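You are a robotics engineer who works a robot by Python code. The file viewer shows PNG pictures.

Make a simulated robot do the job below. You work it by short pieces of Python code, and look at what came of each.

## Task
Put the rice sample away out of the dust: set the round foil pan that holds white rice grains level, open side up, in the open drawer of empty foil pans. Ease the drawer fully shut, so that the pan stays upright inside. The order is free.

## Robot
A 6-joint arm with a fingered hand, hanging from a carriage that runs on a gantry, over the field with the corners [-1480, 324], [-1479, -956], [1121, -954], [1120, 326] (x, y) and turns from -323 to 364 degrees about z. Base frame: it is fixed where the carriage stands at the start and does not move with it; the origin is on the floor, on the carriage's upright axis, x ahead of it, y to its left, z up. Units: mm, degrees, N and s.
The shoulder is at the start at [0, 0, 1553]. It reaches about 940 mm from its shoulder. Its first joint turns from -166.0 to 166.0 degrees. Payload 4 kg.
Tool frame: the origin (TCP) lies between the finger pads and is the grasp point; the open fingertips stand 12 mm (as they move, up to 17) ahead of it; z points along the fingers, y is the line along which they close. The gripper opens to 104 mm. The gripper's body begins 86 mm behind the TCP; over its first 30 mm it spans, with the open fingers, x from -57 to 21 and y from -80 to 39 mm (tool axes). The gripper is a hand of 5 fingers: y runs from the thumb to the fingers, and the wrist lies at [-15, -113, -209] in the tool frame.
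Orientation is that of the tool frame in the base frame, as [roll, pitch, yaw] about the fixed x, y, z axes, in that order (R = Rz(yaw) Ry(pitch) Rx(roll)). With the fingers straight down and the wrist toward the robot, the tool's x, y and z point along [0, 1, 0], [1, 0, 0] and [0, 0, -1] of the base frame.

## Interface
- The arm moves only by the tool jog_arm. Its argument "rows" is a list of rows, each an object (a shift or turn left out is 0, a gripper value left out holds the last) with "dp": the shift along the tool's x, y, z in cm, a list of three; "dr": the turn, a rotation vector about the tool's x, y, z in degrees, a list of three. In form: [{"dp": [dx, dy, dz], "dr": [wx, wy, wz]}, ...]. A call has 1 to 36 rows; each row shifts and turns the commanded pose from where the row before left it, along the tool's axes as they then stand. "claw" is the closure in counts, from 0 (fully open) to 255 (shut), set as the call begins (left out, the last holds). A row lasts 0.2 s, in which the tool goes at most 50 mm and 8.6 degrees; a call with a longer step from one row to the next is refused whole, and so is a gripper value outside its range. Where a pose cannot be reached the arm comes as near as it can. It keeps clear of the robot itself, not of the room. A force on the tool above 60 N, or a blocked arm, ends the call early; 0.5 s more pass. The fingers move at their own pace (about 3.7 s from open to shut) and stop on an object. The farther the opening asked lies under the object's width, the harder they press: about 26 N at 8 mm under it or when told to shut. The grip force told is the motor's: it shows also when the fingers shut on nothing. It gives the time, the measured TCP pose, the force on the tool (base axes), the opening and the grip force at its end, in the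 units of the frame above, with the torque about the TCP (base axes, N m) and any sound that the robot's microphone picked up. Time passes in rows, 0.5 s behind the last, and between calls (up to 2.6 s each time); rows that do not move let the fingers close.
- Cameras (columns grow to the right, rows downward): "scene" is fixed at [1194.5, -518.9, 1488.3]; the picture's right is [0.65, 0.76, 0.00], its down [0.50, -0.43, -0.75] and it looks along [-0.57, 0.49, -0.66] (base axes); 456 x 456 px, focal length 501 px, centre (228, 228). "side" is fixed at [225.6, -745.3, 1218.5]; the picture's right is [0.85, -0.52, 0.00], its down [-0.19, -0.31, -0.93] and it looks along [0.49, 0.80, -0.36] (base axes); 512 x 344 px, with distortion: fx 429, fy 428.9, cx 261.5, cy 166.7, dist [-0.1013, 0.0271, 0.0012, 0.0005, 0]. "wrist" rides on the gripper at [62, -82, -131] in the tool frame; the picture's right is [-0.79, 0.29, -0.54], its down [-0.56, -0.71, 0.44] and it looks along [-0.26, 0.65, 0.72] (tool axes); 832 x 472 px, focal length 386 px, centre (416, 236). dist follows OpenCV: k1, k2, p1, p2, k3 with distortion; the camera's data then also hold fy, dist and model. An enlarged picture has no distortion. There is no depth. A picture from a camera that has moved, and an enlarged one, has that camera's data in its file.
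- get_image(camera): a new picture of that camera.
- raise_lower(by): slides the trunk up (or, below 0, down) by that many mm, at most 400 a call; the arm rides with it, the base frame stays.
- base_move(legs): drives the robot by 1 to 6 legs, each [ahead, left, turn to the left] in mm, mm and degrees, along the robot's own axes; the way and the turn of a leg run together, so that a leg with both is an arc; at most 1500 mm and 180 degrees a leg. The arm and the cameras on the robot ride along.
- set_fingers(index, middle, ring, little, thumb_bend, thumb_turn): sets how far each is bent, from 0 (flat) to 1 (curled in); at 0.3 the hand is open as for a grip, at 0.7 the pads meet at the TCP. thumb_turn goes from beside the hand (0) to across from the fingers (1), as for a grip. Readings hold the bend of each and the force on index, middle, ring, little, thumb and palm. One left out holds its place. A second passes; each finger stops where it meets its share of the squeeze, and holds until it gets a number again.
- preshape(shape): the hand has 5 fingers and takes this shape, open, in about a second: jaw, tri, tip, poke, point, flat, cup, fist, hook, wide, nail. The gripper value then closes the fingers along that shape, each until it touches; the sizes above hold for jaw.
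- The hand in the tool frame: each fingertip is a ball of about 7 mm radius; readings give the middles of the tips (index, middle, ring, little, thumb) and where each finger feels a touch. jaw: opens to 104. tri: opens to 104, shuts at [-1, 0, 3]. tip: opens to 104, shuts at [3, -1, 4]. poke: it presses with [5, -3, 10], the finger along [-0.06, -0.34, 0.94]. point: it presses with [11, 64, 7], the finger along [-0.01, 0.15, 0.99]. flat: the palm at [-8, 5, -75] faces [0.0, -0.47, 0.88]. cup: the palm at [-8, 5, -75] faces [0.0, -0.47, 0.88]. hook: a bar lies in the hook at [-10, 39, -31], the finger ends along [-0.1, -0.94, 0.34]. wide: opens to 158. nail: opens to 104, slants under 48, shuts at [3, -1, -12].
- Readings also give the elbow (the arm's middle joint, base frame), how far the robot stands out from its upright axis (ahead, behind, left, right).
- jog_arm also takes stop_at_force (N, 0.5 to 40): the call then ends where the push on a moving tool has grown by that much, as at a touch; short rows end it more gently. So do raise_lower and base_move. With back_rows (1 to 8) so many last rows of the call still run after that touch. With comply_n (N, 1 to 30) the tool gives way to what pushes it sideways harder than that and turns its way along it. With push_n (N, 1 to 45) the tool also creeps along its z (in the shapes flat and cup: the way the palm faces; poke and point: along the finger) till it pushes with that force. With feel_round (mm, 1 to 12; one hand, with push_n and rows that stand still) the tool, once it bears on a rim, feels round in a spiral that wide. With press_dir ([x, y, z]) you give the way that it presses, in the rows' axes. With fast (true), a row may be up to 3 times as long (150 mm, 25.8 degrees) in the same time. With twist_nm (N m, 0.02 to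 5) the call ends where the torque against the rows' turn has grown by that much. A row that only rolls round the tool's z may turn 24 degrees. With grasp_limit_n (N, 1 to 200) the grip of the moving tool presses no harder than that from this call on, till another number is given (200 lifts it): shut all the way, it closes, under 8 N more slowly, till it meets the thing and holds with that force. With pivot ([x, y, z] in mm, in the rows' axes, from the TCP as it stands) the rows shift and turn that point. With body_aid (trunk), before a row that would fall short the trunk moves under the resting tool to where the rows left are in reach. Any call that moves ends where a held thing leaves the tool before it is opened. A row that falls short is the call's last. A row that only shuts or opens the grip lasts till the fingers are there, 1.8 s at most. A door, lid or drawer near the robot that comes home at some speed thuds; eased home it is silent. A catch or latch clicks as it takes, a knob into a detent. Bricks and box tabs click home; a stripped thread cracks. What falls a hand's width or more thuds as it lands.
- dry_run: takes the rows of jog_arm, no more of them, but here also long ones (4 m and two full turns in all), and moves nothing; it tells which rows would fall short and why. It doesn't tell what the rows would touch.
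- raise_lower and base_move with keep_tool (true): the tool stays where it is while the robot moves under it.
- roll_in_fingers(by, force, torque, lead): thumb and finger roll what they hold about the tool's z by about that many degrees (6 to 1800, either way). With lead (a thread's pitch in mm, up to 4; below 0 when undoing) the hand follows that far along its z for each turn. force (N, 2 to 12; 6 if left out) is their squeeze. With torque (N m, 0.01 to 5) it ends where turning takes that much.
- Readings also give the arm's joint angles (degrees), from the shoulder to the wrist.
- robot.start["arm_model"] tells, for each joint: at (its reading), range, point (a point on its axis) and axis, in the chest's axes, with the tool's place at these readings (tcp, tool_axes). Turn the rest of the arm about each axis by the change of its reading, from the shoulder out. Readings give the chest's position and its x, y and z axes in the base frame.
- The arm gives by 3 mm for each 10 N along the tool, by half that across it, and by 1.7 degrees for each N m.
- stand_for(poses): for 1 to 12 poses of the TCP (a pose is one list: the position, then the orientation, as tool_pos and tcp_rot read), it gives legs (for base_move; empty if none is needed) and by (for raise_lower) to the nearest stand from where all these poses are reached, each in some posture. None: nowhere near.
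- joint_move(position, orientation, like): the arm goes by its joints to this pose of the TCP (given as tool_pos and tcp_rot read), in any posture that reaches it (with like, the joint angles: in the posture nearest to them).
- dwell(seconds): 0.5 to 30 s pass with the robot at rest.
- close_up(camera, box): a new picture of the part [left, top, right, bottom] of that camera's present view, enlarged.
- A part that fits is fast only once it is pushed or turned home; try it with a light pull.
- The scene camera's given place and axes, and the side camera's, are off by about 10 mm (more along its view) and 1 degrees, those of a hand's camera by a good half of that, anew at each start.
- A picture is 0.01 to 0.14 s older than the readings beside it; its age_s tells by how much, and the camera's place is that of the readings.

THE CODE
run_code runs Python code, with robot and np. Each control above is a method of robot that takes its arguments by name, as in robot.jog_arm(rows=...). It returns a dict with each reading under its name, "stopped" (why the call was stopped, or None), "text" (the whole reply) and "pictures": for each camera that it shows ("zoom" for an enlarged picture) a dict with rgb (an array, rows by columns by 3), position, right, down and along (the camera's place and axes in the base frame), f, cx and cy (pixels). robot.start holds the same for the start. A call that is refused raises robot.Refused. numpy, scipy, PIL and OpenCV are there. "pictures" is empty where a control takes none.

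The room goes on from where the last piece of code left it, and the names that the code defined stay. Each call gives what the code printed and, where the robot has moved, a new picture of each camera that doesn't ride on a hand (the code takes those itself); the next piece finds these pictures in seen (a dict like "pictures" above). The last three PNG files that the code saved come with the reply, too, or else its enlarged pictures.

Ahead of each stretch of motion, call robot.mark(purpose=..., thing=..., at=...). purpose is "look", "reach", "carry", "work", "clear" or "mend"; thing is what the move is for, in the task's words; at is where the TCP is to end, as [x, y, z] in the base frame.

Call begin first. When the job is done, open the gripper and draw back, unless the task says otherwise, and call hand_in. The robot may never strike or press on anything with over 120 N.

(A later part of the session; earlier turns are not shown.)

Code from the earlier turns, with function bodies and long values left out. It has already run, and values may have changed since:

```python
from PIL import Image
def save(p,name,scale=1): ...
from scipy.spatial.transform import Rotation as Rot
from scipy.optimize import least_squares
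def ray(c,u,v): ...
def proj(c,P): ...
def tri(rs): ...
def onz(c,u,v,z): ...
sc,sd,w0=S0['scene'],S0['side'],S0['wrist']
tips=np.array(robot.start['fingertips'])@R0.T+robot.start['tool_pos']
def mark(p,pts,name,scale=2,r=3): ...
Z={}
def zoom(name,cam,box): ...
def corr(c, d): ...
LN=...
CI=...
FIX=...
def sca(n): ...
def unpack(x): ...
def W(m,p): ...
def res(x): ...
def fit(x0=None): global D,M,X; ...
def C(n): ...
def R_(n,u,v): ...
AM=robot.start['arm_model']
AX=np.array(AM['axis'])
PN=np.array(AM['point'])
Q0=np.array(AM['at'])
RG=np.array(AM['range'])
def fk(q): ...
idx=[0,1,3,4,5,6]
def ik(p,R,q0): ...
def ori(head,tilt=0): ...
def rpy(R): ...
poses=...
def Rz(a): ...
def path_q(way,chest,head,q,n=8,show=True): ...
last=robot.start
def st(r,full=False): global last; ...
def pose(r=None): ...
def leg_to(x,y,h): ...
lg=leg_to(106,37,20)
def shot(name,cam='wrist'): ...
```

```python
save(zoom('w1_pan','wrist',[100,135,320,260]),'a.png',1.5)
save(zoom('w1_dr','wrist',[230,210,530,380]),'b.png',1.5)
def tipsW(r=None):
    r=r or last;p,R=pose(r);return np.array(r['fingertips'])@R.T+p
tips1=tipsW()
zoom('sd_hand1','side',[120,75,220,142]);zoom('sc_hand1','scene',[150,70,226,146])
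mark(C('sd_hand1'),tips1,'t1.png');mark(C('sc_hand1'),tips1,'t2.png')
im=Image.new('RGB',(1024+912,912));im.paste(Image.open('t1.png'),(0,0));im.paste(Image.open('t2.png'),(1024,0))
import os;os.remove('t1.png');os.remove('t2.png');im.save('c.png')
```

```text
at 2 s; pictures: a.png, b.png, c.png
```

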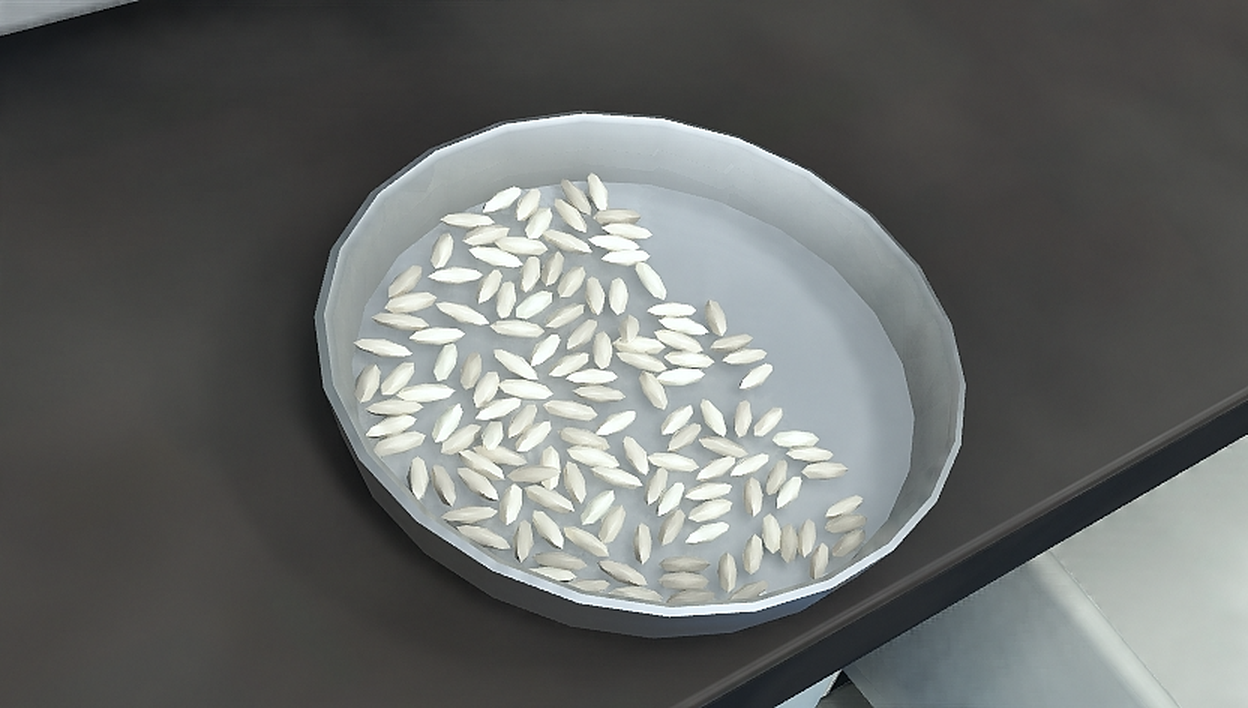

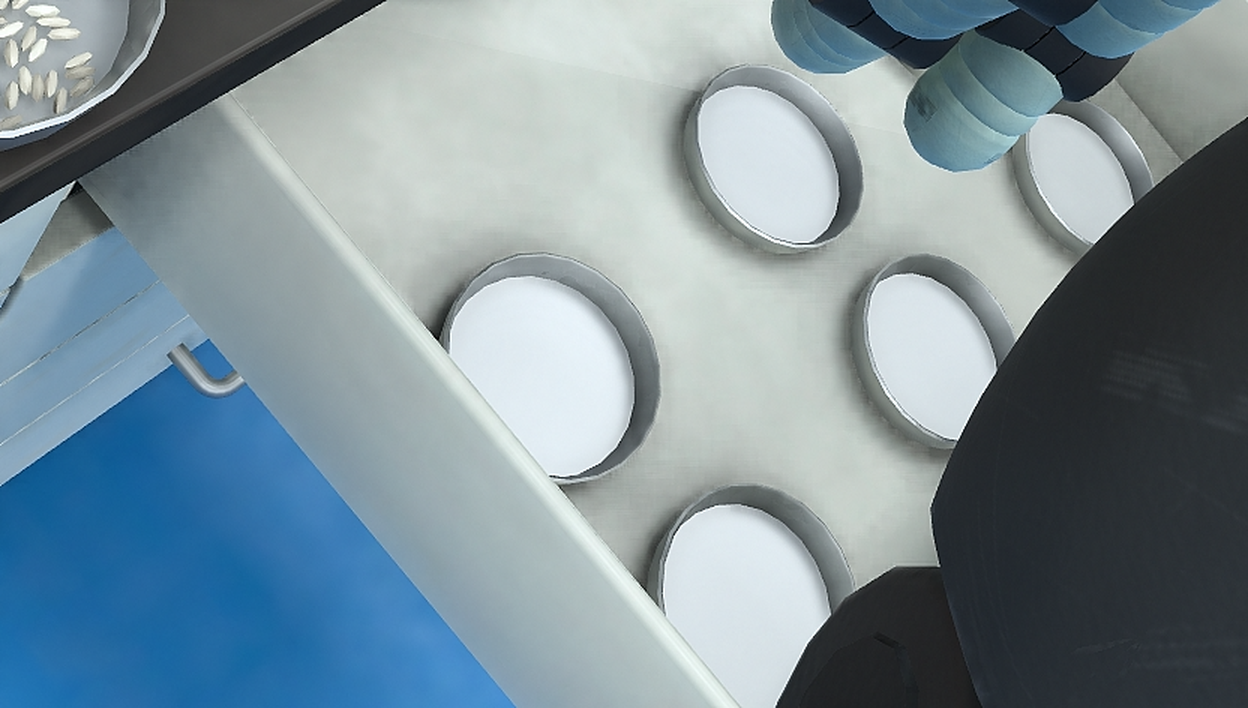

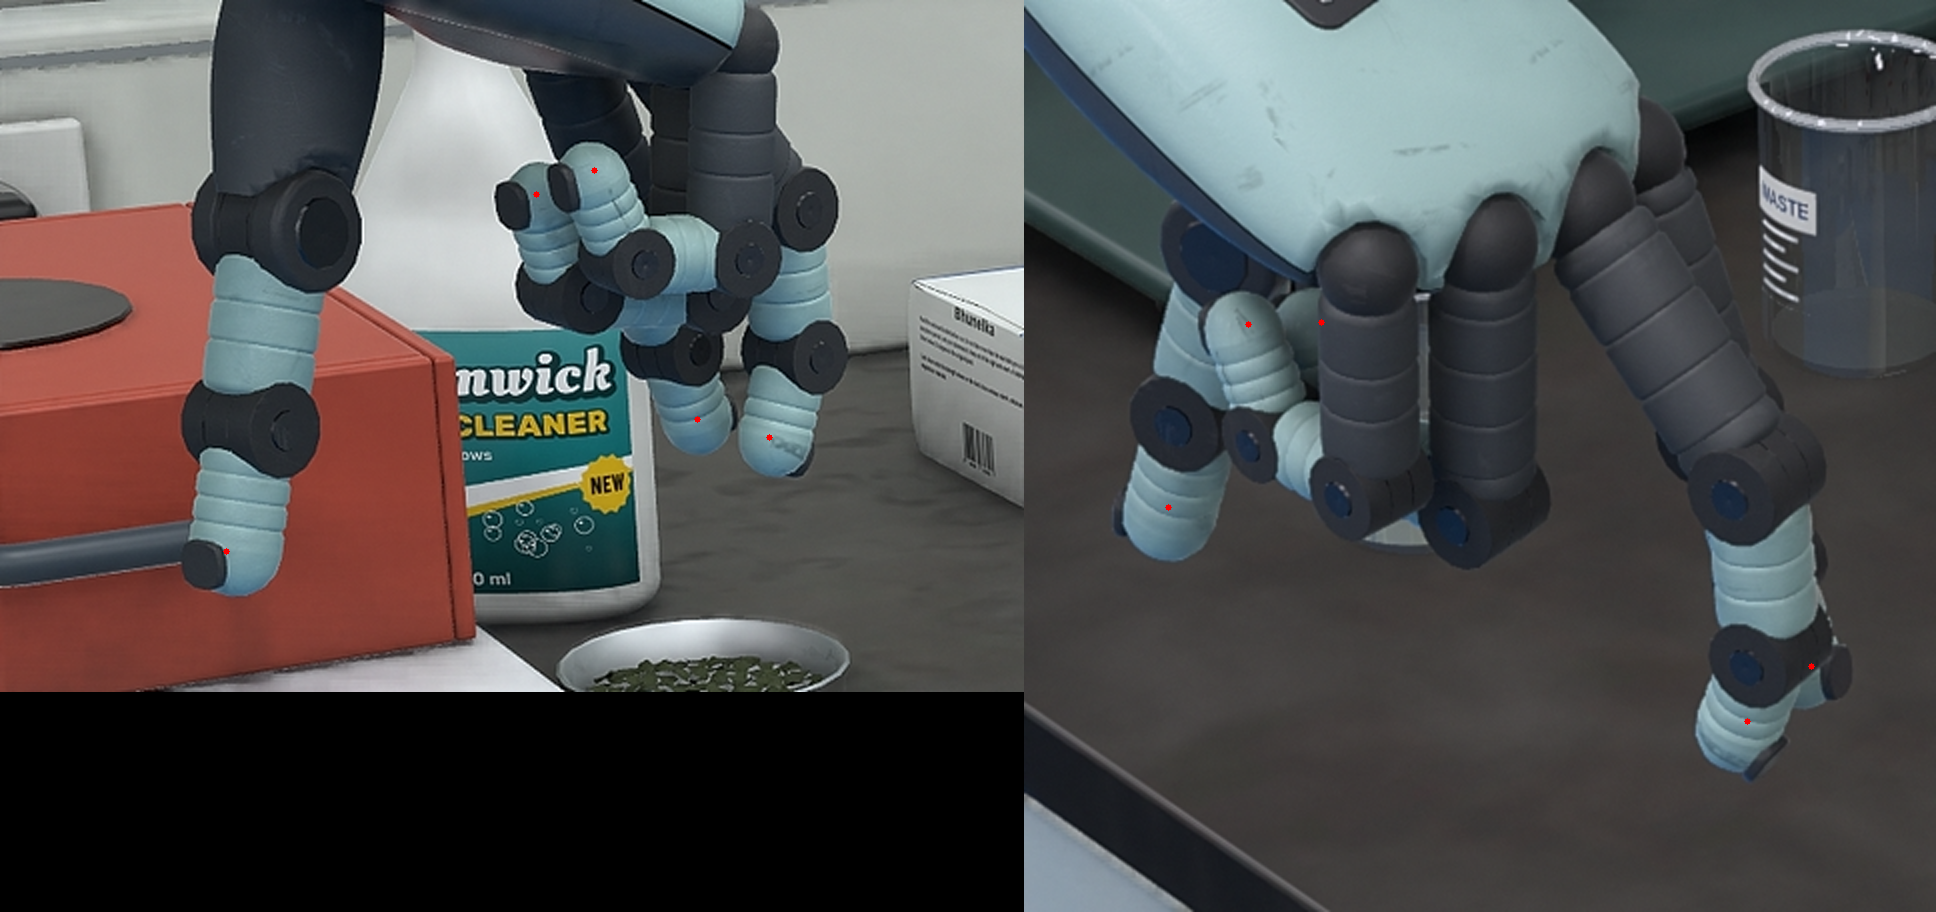

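```python
def add(L,i,n,pts): L[i][-1].extend([(n,)+tuple(p) for p in pts])
add(CI,0,'w1_pan',[(314,317),(330,250),(371,192),(431,149),(504,121),(584,111),(665,119),(745,140),(871,213),(920,264),(951,323),(966,386),(961,446),(936,502),(893,551),(830,589),(755,611),(669,617),(580,604),(492,572),(415,523),(357,459),(322,388)])
add(CI,1,'w1_pan',[(655,638),(578,628),(732,633),(497,600),(425,555)])
add(CI,3,'w1_dr',[(535,252),(661,380),(575,484),(460,295),(625,292),(636,452)])
add(CI,4,'w1_dr',[(750,64),(863,177),(800,247),(694,125)])
add(CI,6,'w1_dr',[(745,484),(658,580),(830,540)])
add(CI,7,'w1_dr',[(920,254),(863,320),(950,441)])
add(LN,0,'w1_pan',[(688,708),(1248,394)])
add(LN,1,'w1_pan',[(783,708),(1248,437)])
add(LN,0,'w1',[(0,573),(757,152)])
add(LN,1,'w1',[(0,594),(698,192)])
add(LN,8,'w1_dr',[(231,93),(740,708)])
add(LN,6,'w1_dr',[(1120,85),(1180,158)])
FIX+=[(tips1[0],[('sd_hand1',697,420)]),(tips1[1],[('sd_hand1',775,440),('sc_hand1',1737-1024,732)]),(tips1[3],[('sd_hand1',594,175),('sc_hand1',1243-1024,329)]),(tips1[4],[('sd_hand1',236,551),('sc_hand1',1170-1024,515)])]
fit(X)
def rows_for(way,p0=None,R0=None,vmax=150,wmax=30,ease=True,smooth=0):
    """way: list of (pos,R). evenly timed rows along the polyline (corners rounded by smooth)."""
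    if p0 is None: p0,R0=pose()
    from scipy.spatial.transform import Slerp
    from scipy.ndimage import gaussian_filter1d
    Ps=np.array([p0]+[w[0] for w in way],float);Rs=Rot.from_matrix([R0]+[w[1] for w in way])
    dt=np.maximum(np.linalg.norm(np.diff(Ps,axis=0),axis=1)/vmax,np.degrees((Rs[1:]*Rs[:-1].inv()).magnitude())/wmax)+1e-6
    T=np.r_[0,np.cumsum(dt)];n=max(1,int(np.ceil(T[-1]/0.2)))
    w=np.ones(n)
    if ease and n>=2: w=np.r_[.33,.67,np.ones(n-2),.67,.33]
    s=np.minimum(np.cumsum(w)/w.sum()*T[-1],T[-1])
    tt=np.linspace(0,T[-1],1001);PP=np.stack([np.interp(tt,T,Ps[:,k]) for k in range(3)],1)
    if smooth:
        ext=np.r_[2*PP[0]-PP[:0:-1],PP,2*PP[-1]-PP[-2::-1]]
        PP=gaussian_filter1d(ext,smooth/vmax/T[-1]*1000,axis=0)[1000:2001]
    P=np.stack([np.interp(s,tt,PP[:,k]) for k in range(3)],1);Rr=Slerp(T,Rs)(s).as_matrix()
    rows=[];p,R=np.array(p0,float),R0
    for a,b in zip(P,Rr):
        rows.append({'dp':(R.T@(a-p)/10).round(4).tolist(),'dr':np.degrees(Rot.from_matrix(R.T@b).as_rotvec()).round(4).tolist()});p,R=a,b
    global PLAN;PLAN=(P,Rr)
    return rows
rows=rows_for([((M.px-3,M.py-8,890),ori(20)),((M.px,M.py,860),ori(20))],smooth=15)
print(len(rows),robot.dry_run(rows=rows)['text'])
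```

```text
rms 0.6465393406526229 max 3.759203351665364 258
scene [  0.31   0.12  -0.09   4.    -1.71 -10.87]
side [-0.34  0.21 -0.35 -2.65 -2.4  -2.96]
wrist [ 0.69 -0.1  -0.07  0.48  0.9  11.58]
xL=602.8±0.9, xR=1154.5±2.3, yF=-204.3±1.2, t=17.1±0.4, zT=745.6±0.8, zB=588.2±1.1, yaw=-0.2±0.1, yC=108.6±1.1, zC=800.7±0.8, zCb=777.0±0.9, yN=134.4±1.3, xN=597.0±1.0, px=543.3±0.8, py=156.5±0.7, pz=815.3±0.8, pr=44.8±0.1, prb=41.2±0.4, gx=689.9±1.4, gy=446.7±1.5, dz=623.0±1.0, dr=44.6±0.1, d0x=716.4±1.1, d0y=-4.1±1.0, d1x=873.8±1.4, d1y=-1.3±1.2, d2x=1030.8±1.7, d2y=-2.6±1.4, d3x=718.5±1.2, d3y=-121.5±1.1, d4x=875.3±1.5, d4y=-113.3±1.2, d5x=1034.3±1.8, d5y=-113.9±1.5, hx0=811.0±1.6, hx1=950.7±2.0, hz=649.7±1.3, lx0=823.9±1.4, lx1=933.4±1.6, lz0=708.6±1.1, lz1=728.3±0.9, zF=609.4±3.6, xiL=637.9±2.2, xiR=1120.0±5.6, zS=703.0±2.8, xoL=629.6±2.3, yBk=252.5±5.8
10 every row is in reach
fingertips at the last pose, as now bent (base frame): [[595.0, 188.0, 858.0], [603.0, 168.0, 857.0], [545.0, 130.0, 915.0], [550.0, 115.0, 922.0], [488.0, 137.0, 858.0]]
at 2 s; pictures: scene, side
```

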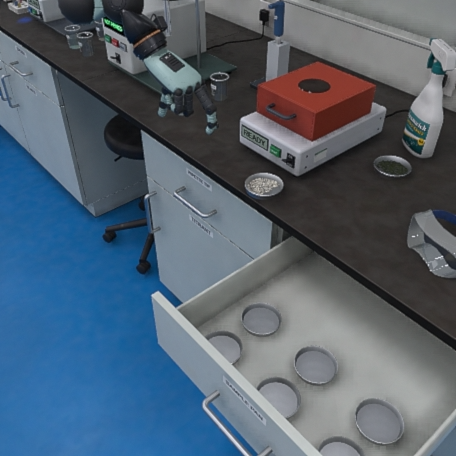

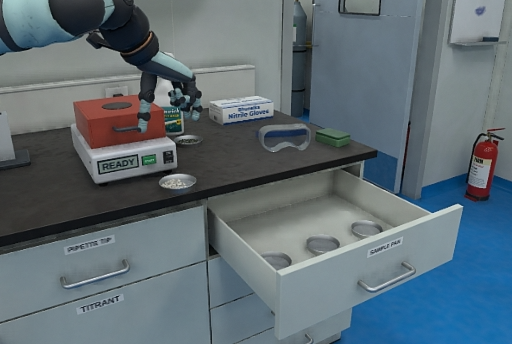

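```python
robot.mark(purpose='reach',thing='round foil pan that holds white rice grains',at=[543,156,816])
CMD=None
def go(way,vmax=120,wmax=30,smooth=0,ease=True,fromcmd=True,**kw):
    global CMD
    p0,R0=(CMD if (CMD is not None and fromcmd) else pose())
    rows=rows_for(way,p0,R0,vmax,wmax,ease,smooth)
    r=st(robot.jog_arm(rows=rows,**kw))
    CMD=(np.array(way[-1][0],float),way[-1][1]) if not r['stopped'] else None
    extra=[l for l in r['text'].split('\n') if l.split(':')[0] not in robot.start]
    print(extra)
    return r
r=go([((M.px-3,M.py-8,890),ori(20)),((M.px,M.py,858),ori(20))],smooth=15)
save(shot('w2'),'a.png',1.5)
```

```text
{'stopped': None, 'time_s': 5.2, 'tool_pos': [544.7, 155.9, 858.8], 'tcp_rot': [-179.8, 0.1, 110.1], 'ft_force': [-0.1, 0.1, 0.6], 'finger_gap': 104.1, 'gripper_force': 0.0, 'finger forces': [0.0, 0.1, 0.0, 0.0, 0.0, 0.1], 'joint angles': [10.9, -0.6, 0.0, 77.5, -8.5, -40.2, -3.2]}
["joints allow a turn about the tool's z of: [100.0, -70.0]"]
at 5 s; pictures: scene, side, a.png
```

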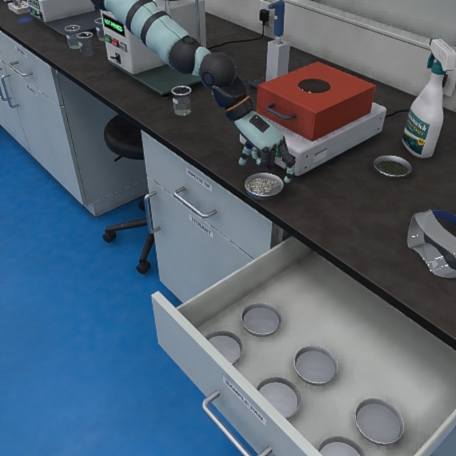

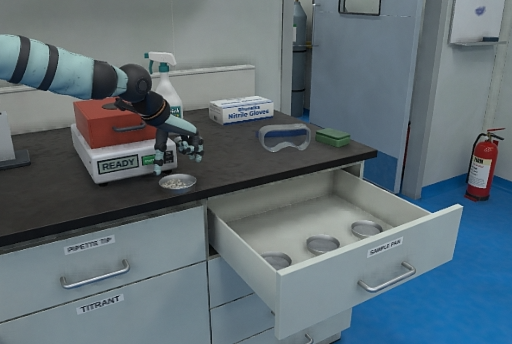

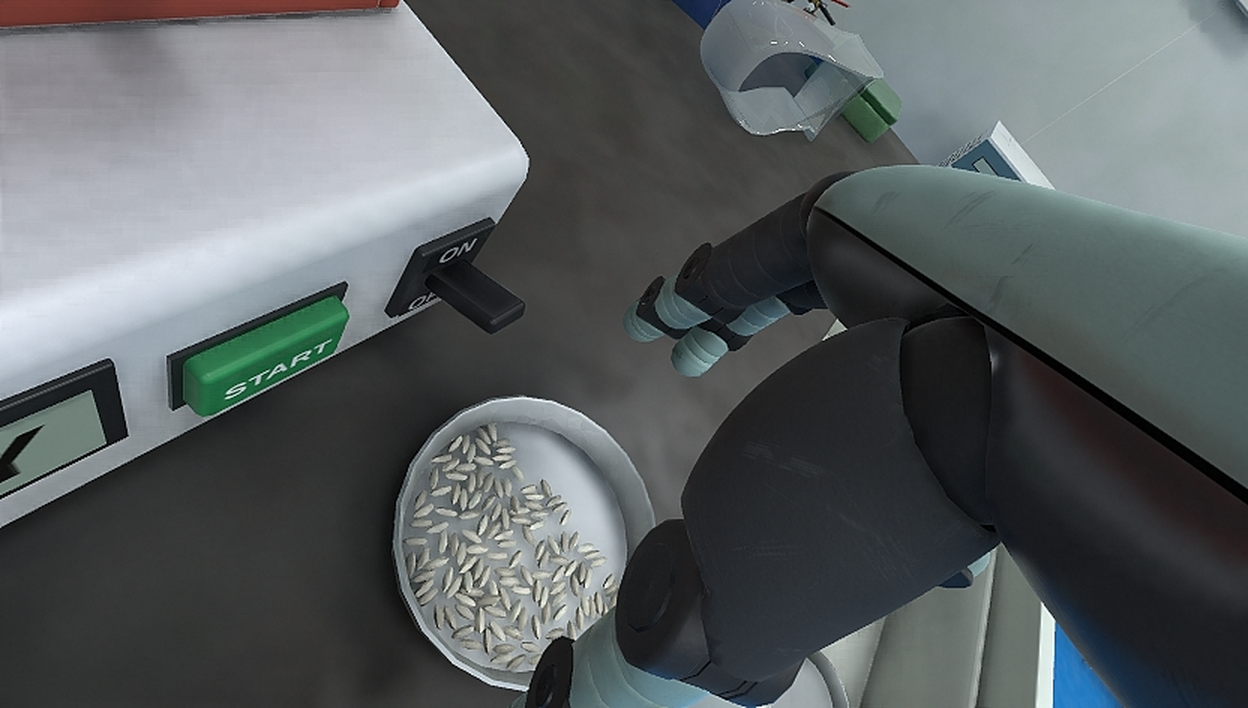

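```python
tips2=tipsW()
def circ(x,y,z,r,n=24): a=np.linspace(0,2*np.pi,n,endpoint=False);return np.stack([x+r*np.cos(a),y+r*np.sin(a),z+0*a],1)
pts=np.r_[tips2,circ(M.px,M.py,M.pz,M.pr)]
zoom('w2_pan','wrist',[150,245,550,472]);zoom('sd2','side',[135,137,221,195]);zoom('sc2','scene',[226,130,302,206])
mark(C('w2_pan'),pts,'a.png',1.5,2);mark(C('sd2'),pts,'b.png',2,2);mark(C('sc2'),pts,'c.png',2,2)
```

```text
at 5 s; pictures: a.png, b.png, c.png
```

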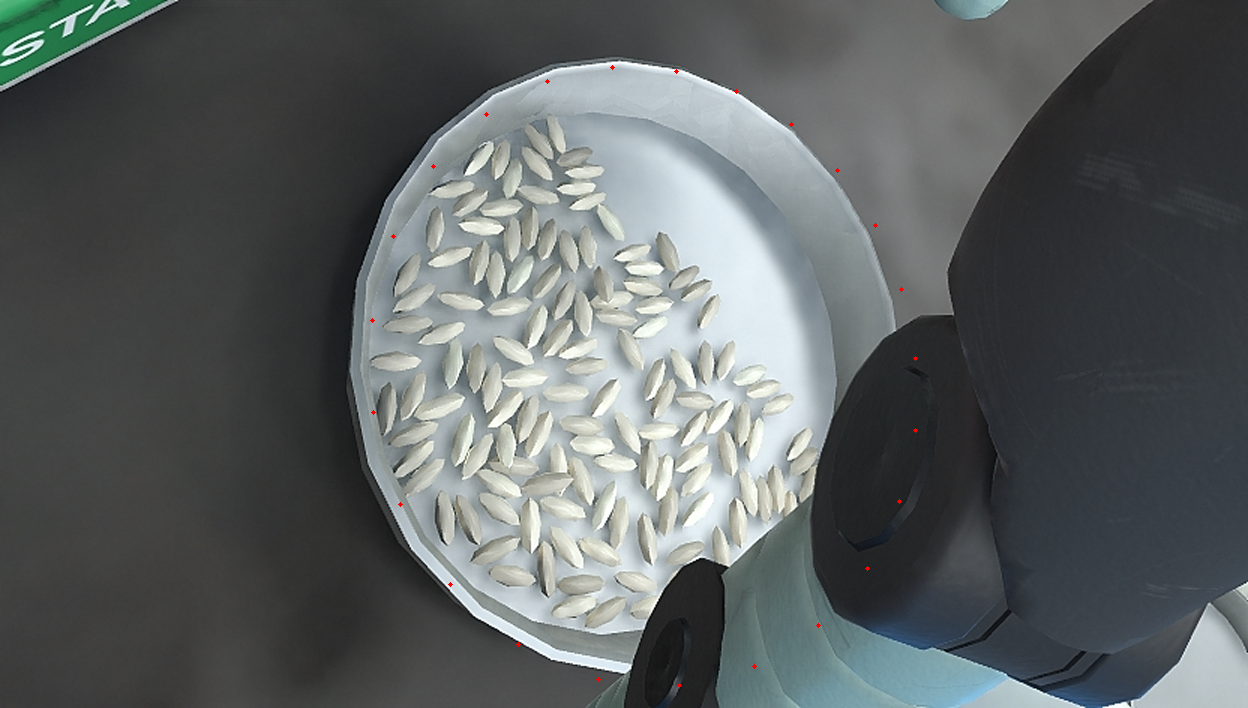

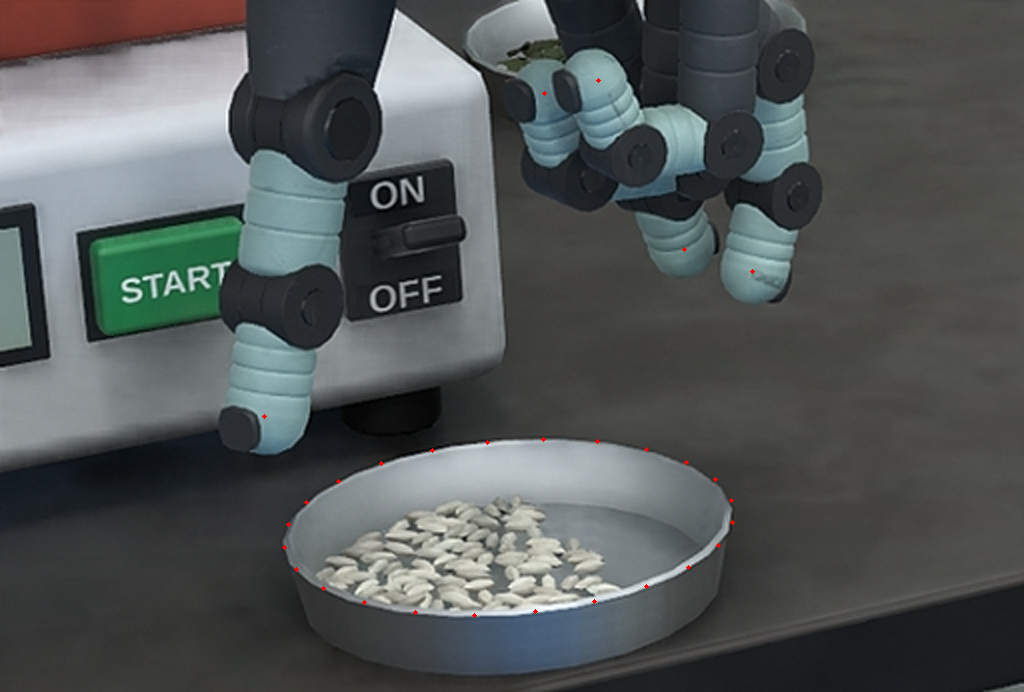

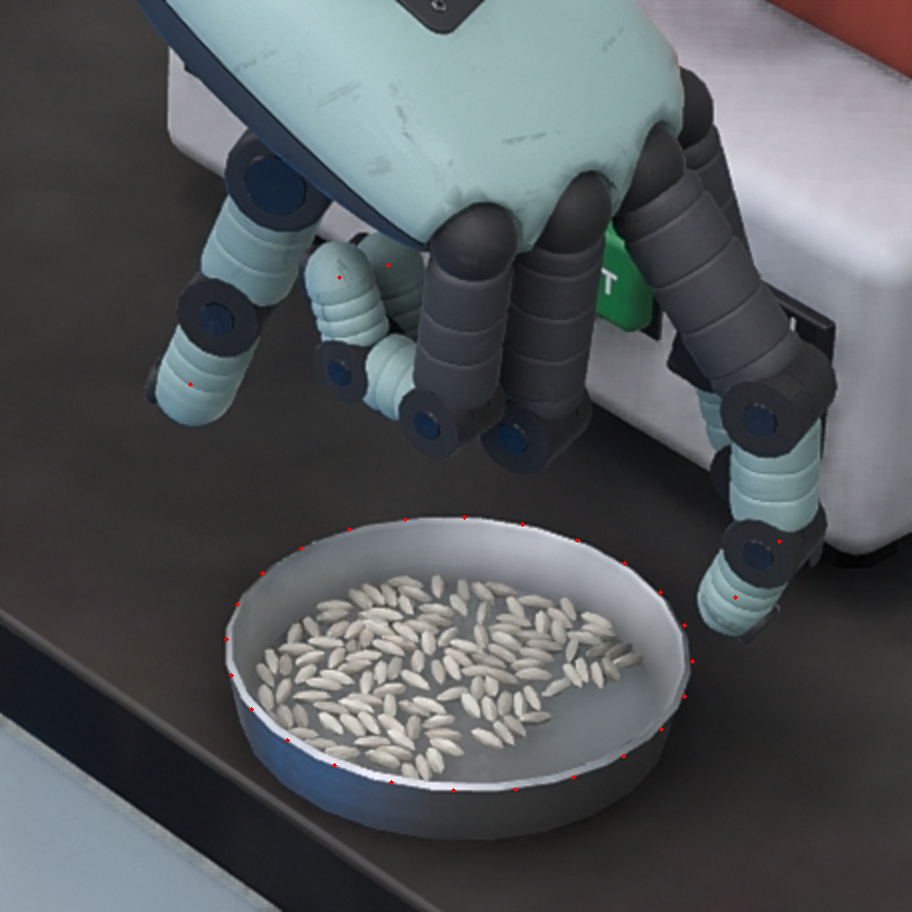

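```python
add(CI,0,'w2_pan',[(349,372),(356,283),(386,201),(432,137),(489,91),(553,64),(616,57),(678,66),(735,92),(829,175),(888,296),(364,466),(402,549),(467,616),(551,660),(620,672)])
FIX+=[(tips2[0],[('sd2',683,245)]),(tips2[1],[('sd2',754,271),('sc2',734,601)]),(tips2[3],[('sd2',596,80),('sc2',338,275)]),(tips2[4],[('sd2',268,415),('sc2',195,386)])]
fit(X)
p,R=pose();print(R.T@(Z['w2']['position']-p))
print(tri([R_('w2',492,334),R_('w1',281,178)]),tri([R_('w2',525,305),R_('w1',301,166)]))
mark(C('w2_pan'),np.r_[tips2,circ(M.px,M.py,M.pz,M.pr)],'a.png',1.5,2)
mark(C('w_hand'),tips,'b.png',1.5)
```

```text
rms 0.78380631462686 max 3.746504904022514 288
scene [  0.22   0.05  -0.25   6.95  -2.72 -12.76]
side [-0.32  0.07 -0.43  0.31 -2.51 -2.26]
wrist [ 0.85 -0.34 -0.17  2.95  0.85 12.24]
xL=603.8±0.7, xR=1156.7±1.9, yF=-202.6±0.9, t=17.2±0.4, zT=745.1±0.7, zB=587.4±0.9, yaw=-0.0±0.1, yC=110.4±0.9, zC=800.6±0.7, zCb=777.0±0.8, yN=136.8±1.1, xN=598.3±0.8, px=544.5±0.6, py=157.6±0.6, pz=814.7±0.6, pr=45.0±0.1, prb=41.7±0.4, gx=689.9±1.0, gy=449.2±1.4, dz=622.3±0.8, dr=44.7±0.1, d0x=718.3±0.9, d0y=-2.8±0.8, d1x=875.9±1.1, d1y=0.8±0.9, d2x=1033.3±1.3, d2y=0.2±1.1, d3x=720.8±0.9, d3y=-120.3±0.8, d4x=877.7±1.2, d4y=-111.4±1.0, d5x=1037.1±1.5, d5y=-111.1±1.1, hx0=812.3±1.4, hx1=952.3±1.7, hz=649.1±1.2, lx0=825.1±1.1, lx1=934.9±1.3, lz0=708.1±1.0, lz1=727.9±0.8, zF=610.0±3.5, xiL=640.3±2.2, xiR=1120.1±5.3, zS=701.2±2.8, xoL=630.1±2.2, yBk=252.4±5.8
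[  63.25199833  -81.6914419  -131.72624274]
(array([548.8, 211. , 854.4]), [0.2, 0.2]) (array([560.5, 212.3, 858.7]), [0.1, 0.1])
at 5 s; pictures: a.png, b.png
```

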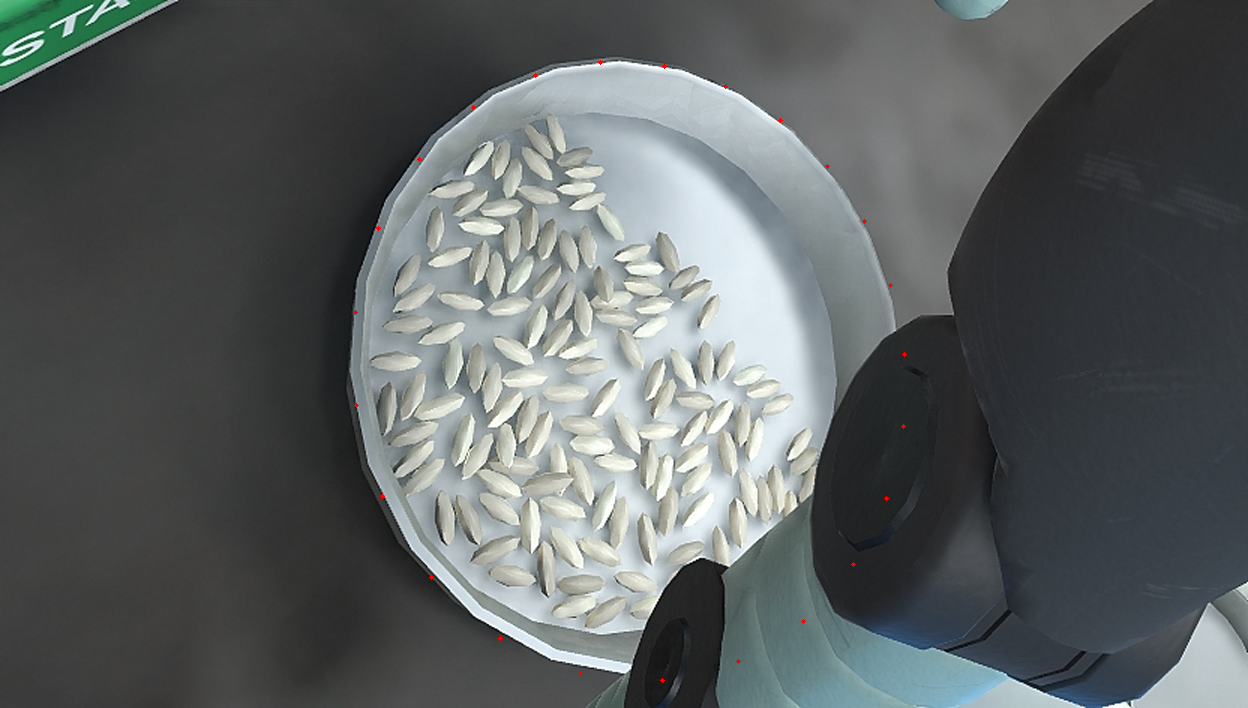

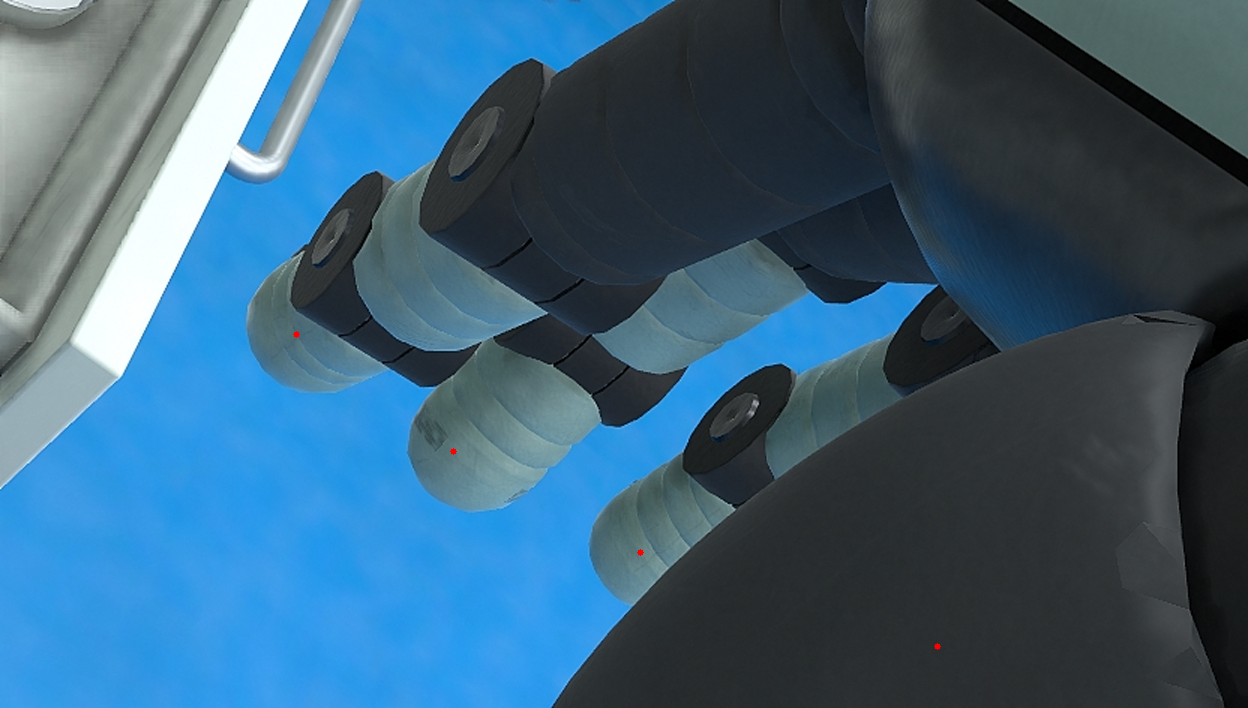

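```python
r=go([((543.8,157.4,814.3),ori(20))],vmax=25,ease=False,stop_at_force=3)
save(shot('w3'),'a.png',1.5)
save(zoom('sd3','side',[135,145,221,203]),'b.png',2);save(zoom('sc3','scene',[226,136,302,212]),'c.png',2)
```

```text
{'stopped': None, 'time_s': 7.4, 'tool_pos': [543.8, 159.7, 813.6], 'tcp_rot': [-179.8, 0.1, 110.1], 'ft_force': [-0.6, 0.6, 0.0], 'finger_gap': 104.1, 'gripper_force': 0.1, 'finger forces': [0.0, 0.1, 0.1, 0.1, 0.0, 0.0], 'joint angles': [10.2, 2.5, 0.0, 65.5, -7.1, -31.3, -4.5]}
["joints allow a turn about the tool's z of: [80.0, -60.0]"]
at 7 s; pictures: scene, side, a.png, b.png, c.png
```

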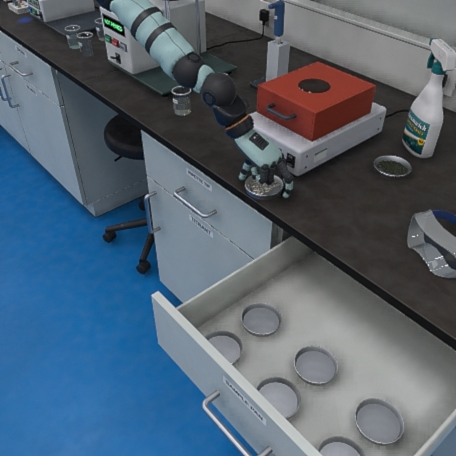

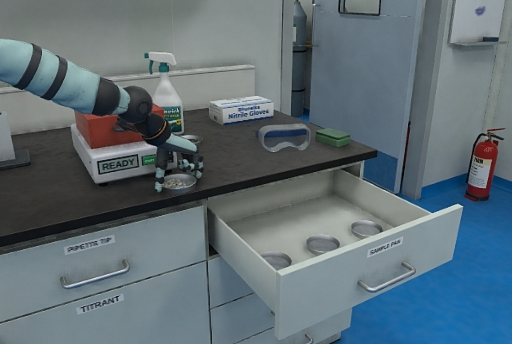

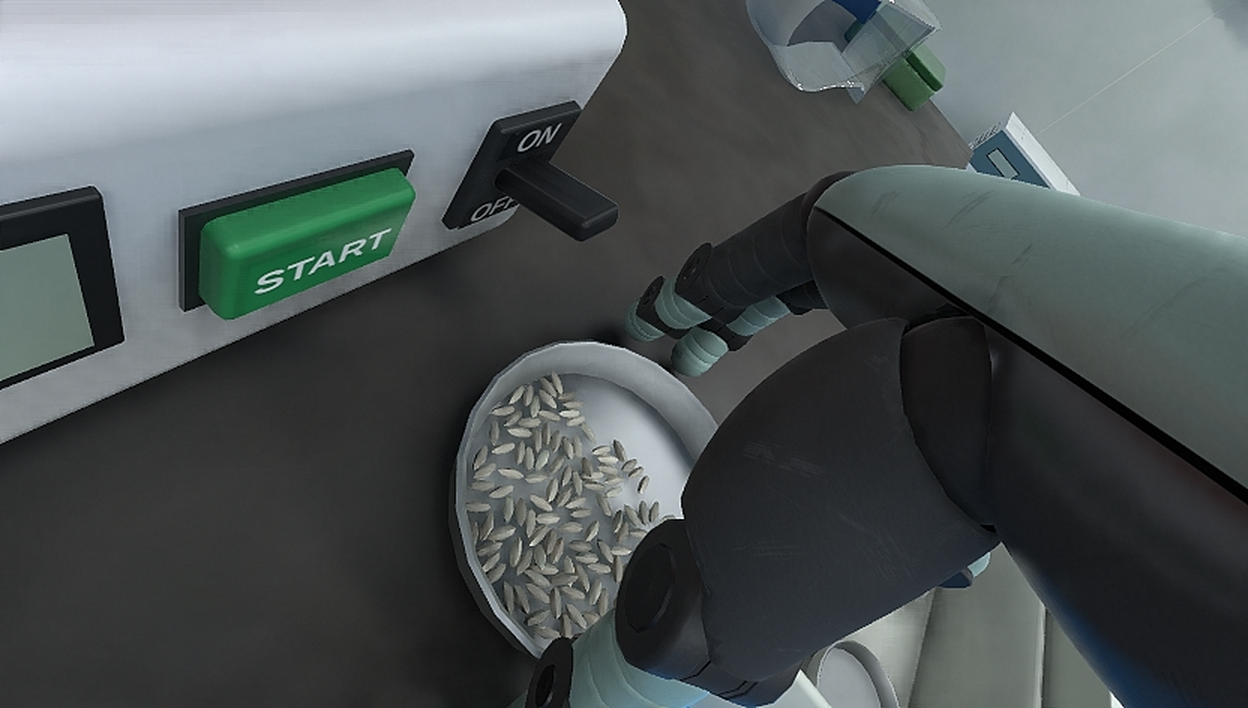

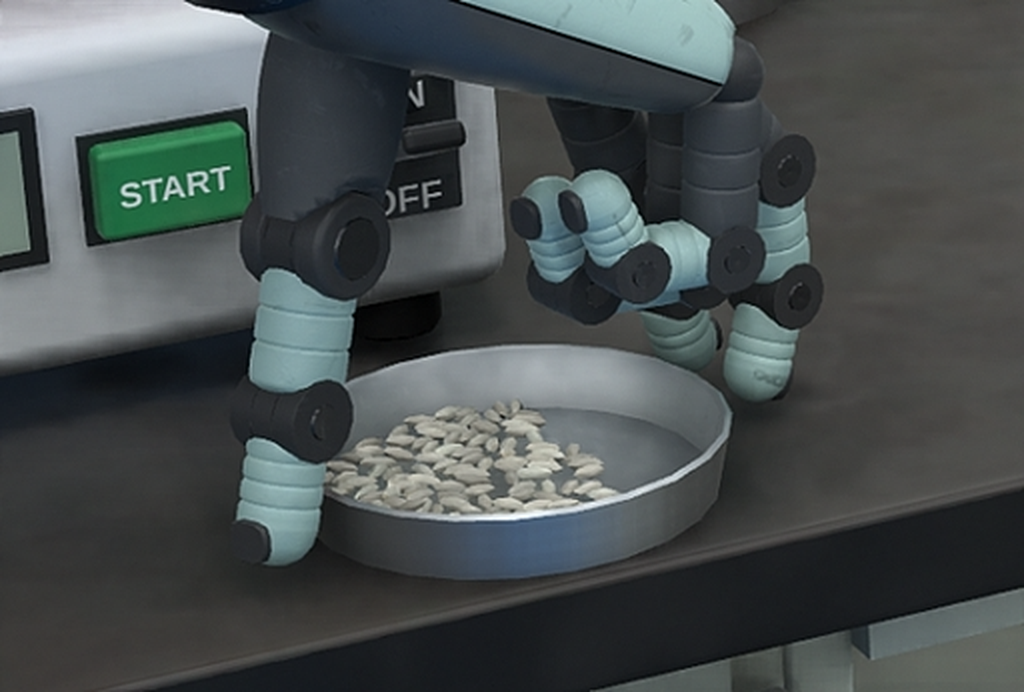

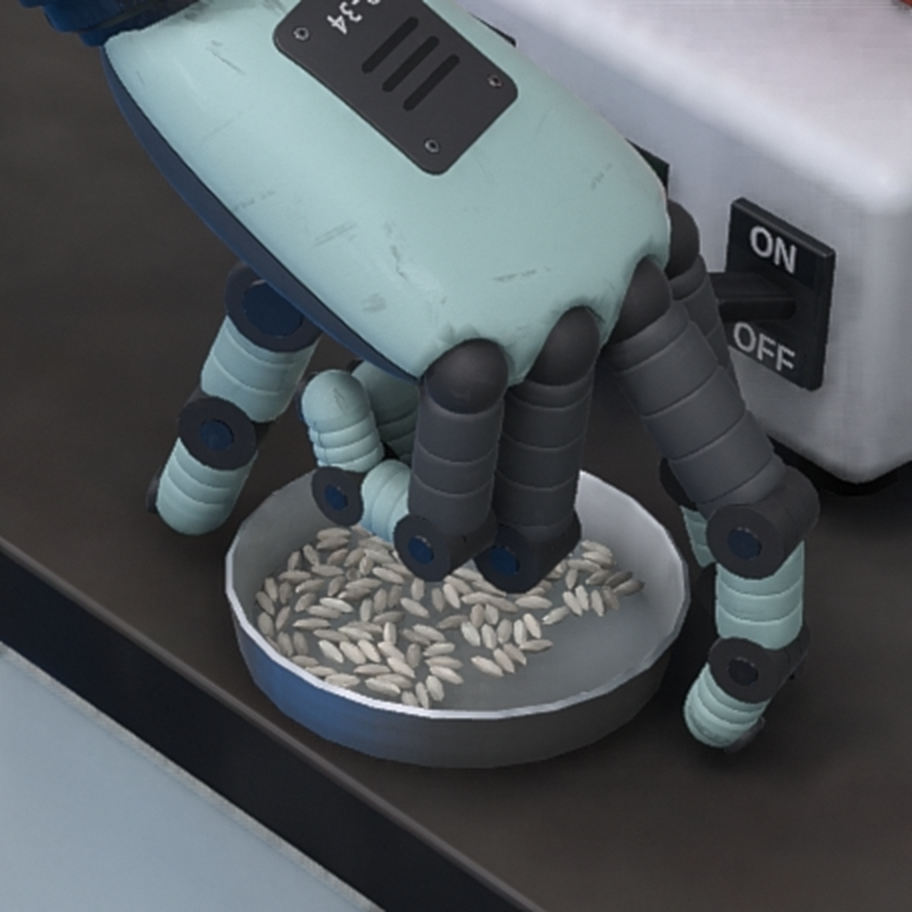

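```python
r=st(robot.jog_arm(rows=[{}]*6,claw=255,grasp_limit_n=4),True)
save(shot('w4'),'a.png',1.5)
save(zoom('sd4','side',[135,145,221,203]),'b.png',2);save(zoom('sc4','scene',[226,136,302,212]),'c.png',2)
```

```text
time_s: 9.9
tool_pos: [544.1, 159.6, 814.0]
tcp_rot: [-179.8, 0.1, 110.1]
ft_force: [0.4, 0.8, -0.4]
mean force: [0.13, 0.03, 0.03]
moment: [0.0, -0.02, 0.0]
finger_gap: 86.8
gripper_force: 4.4
shape: tri
bend: [0.34, 0.41, 1.0, 1.0, 0.37, 0.98]
finger forces: [0.0, 3.0, 0.0, 0.1, 2.9, 0.0]
fingertips: [[9.7, 51.2, 4.6], [-10.2, 43.6, 4.9], [-26.8, -5.6, -61.6], [-41.6, -9.1, -67.6], [-0.8, -48.5, 2.2]]
touch: [-, [-9.4, 39.3, 3.4], -, -, [-0.3, -43.2, 1.3]]
joint angles: [10.2, 2.5, 0.0, 65.6, -7.1, -31.4, -4.5]
elbow: [163.4, 47.7, 1179.4]
joints allow a turn about the tool's z of: [80.0, -60.0]
trunk travel left (down, up): [-504.0, 94.0]
robot x, y, heading: [108.7, 37.6, 20.1]
stands out: [522.0, 94.0, 94.0, 98.0]
chest position: [109.8, 37.2, 1552.7]
chest axes: [[0.9389, 0.3443, 0.0], [-0.3443, 0.9389, 0.0], [0.0, 0.0, 1.0]]
at 10 s; pictures: scene, side, a.png, b.png, c.png
```

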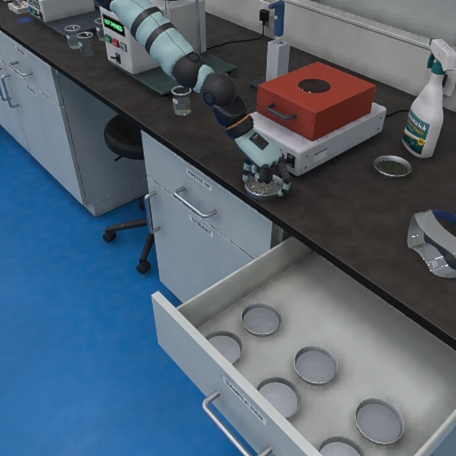

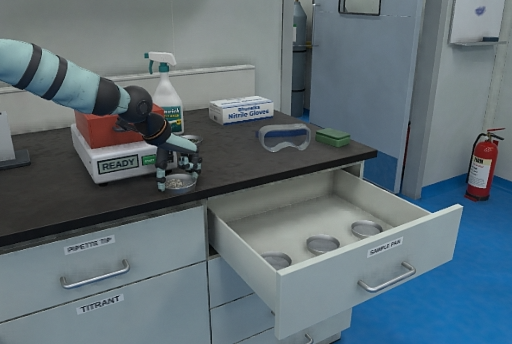

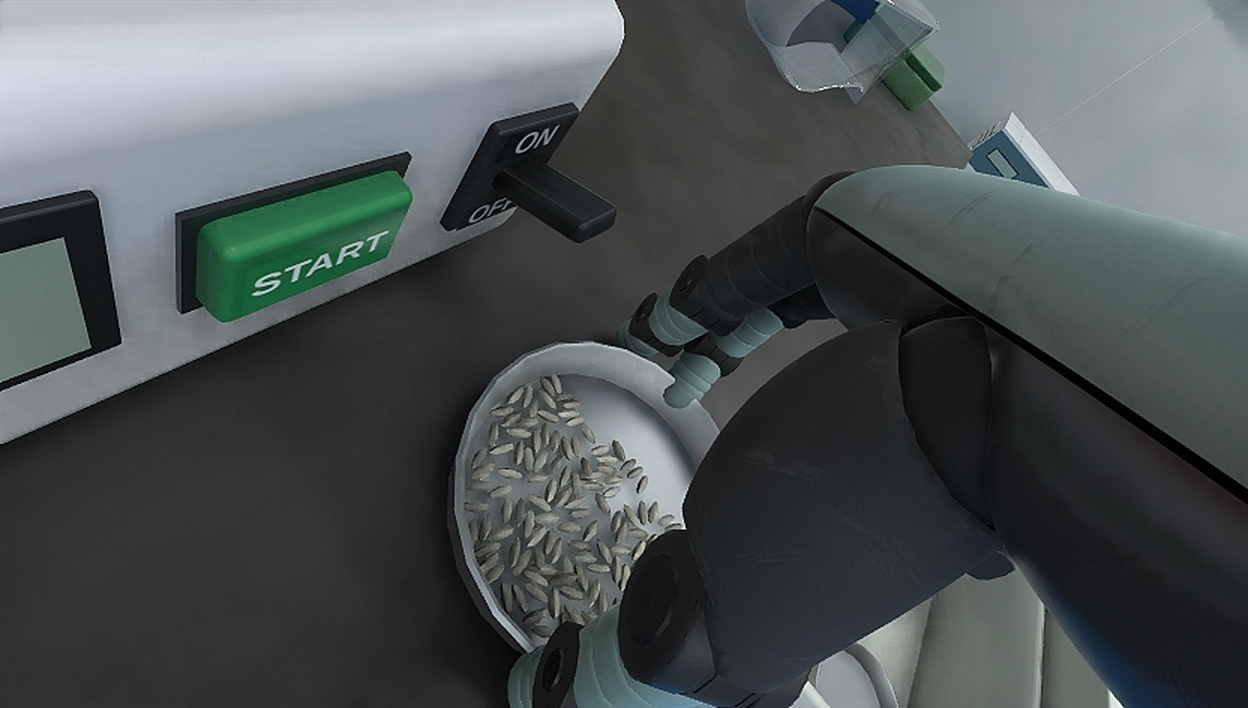

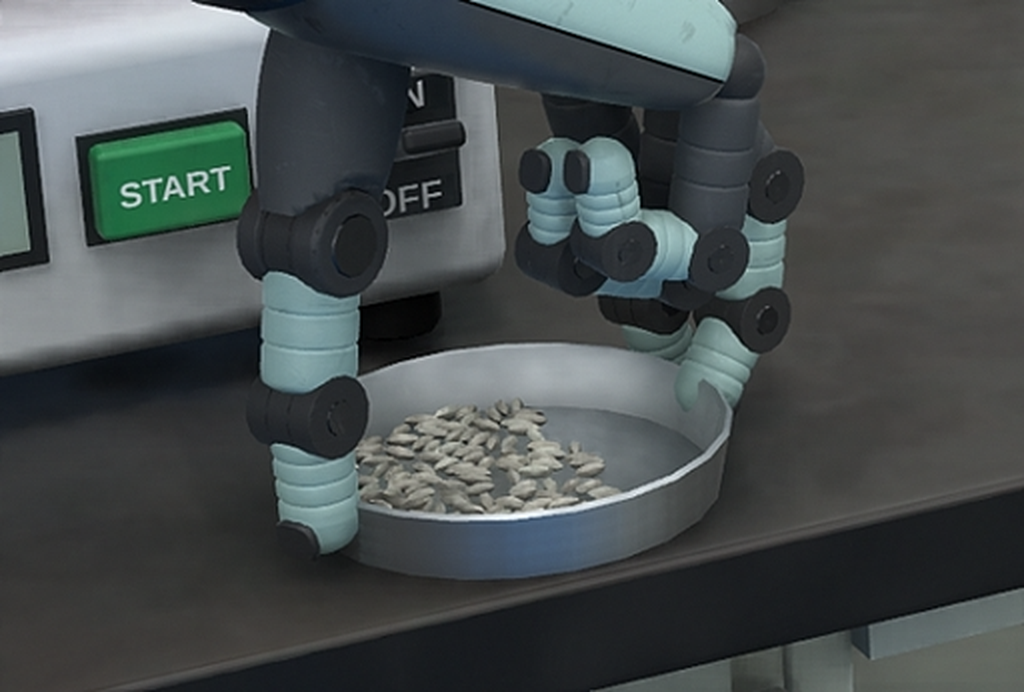

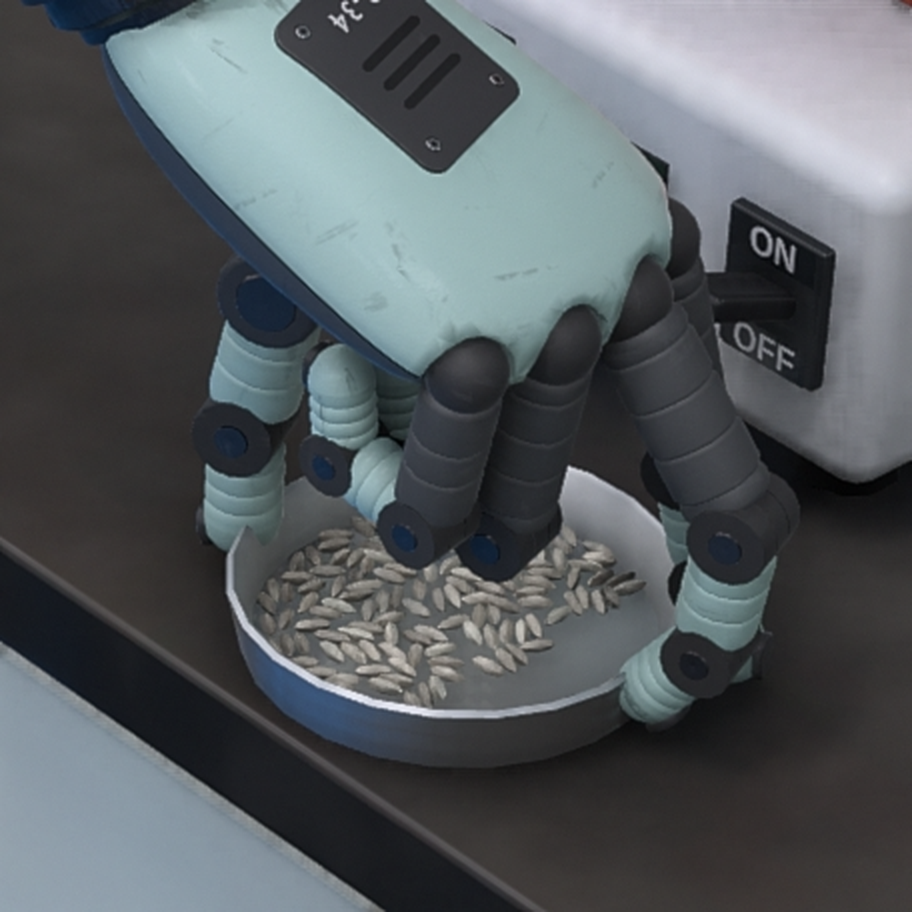

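```python
r=robot.get_image(camera='wrist');print(r['text'],r.keys())
print(robot.dry_run(rows=[{}])['text'])
print(tipsW().round(1))
save(zoom('w5','wrist',[270,180,570,472]),'a.png',1.5)
```

```text
taken dict_keys(['stopped', 'text', 'taken', 'pictures'])
every row is in reach
fingertips at the last pose, as now bent (base frame): [[590.0, 186.0, 810.0], [589.0, 164.0, 811.0], [548.0, 131.0, 876.0], [550.0, 116.0, 881.0], [499.0, 142.0, 811.0]]
[[588.8 186.3 809.2]
 [588.5 165.  809. ]
 [548.2 132.7 875.7]
 [550.  117.6 881.7]
 [498.8 142.2 812. ]]
at 10 s; pictures: scene, side, a.png
```

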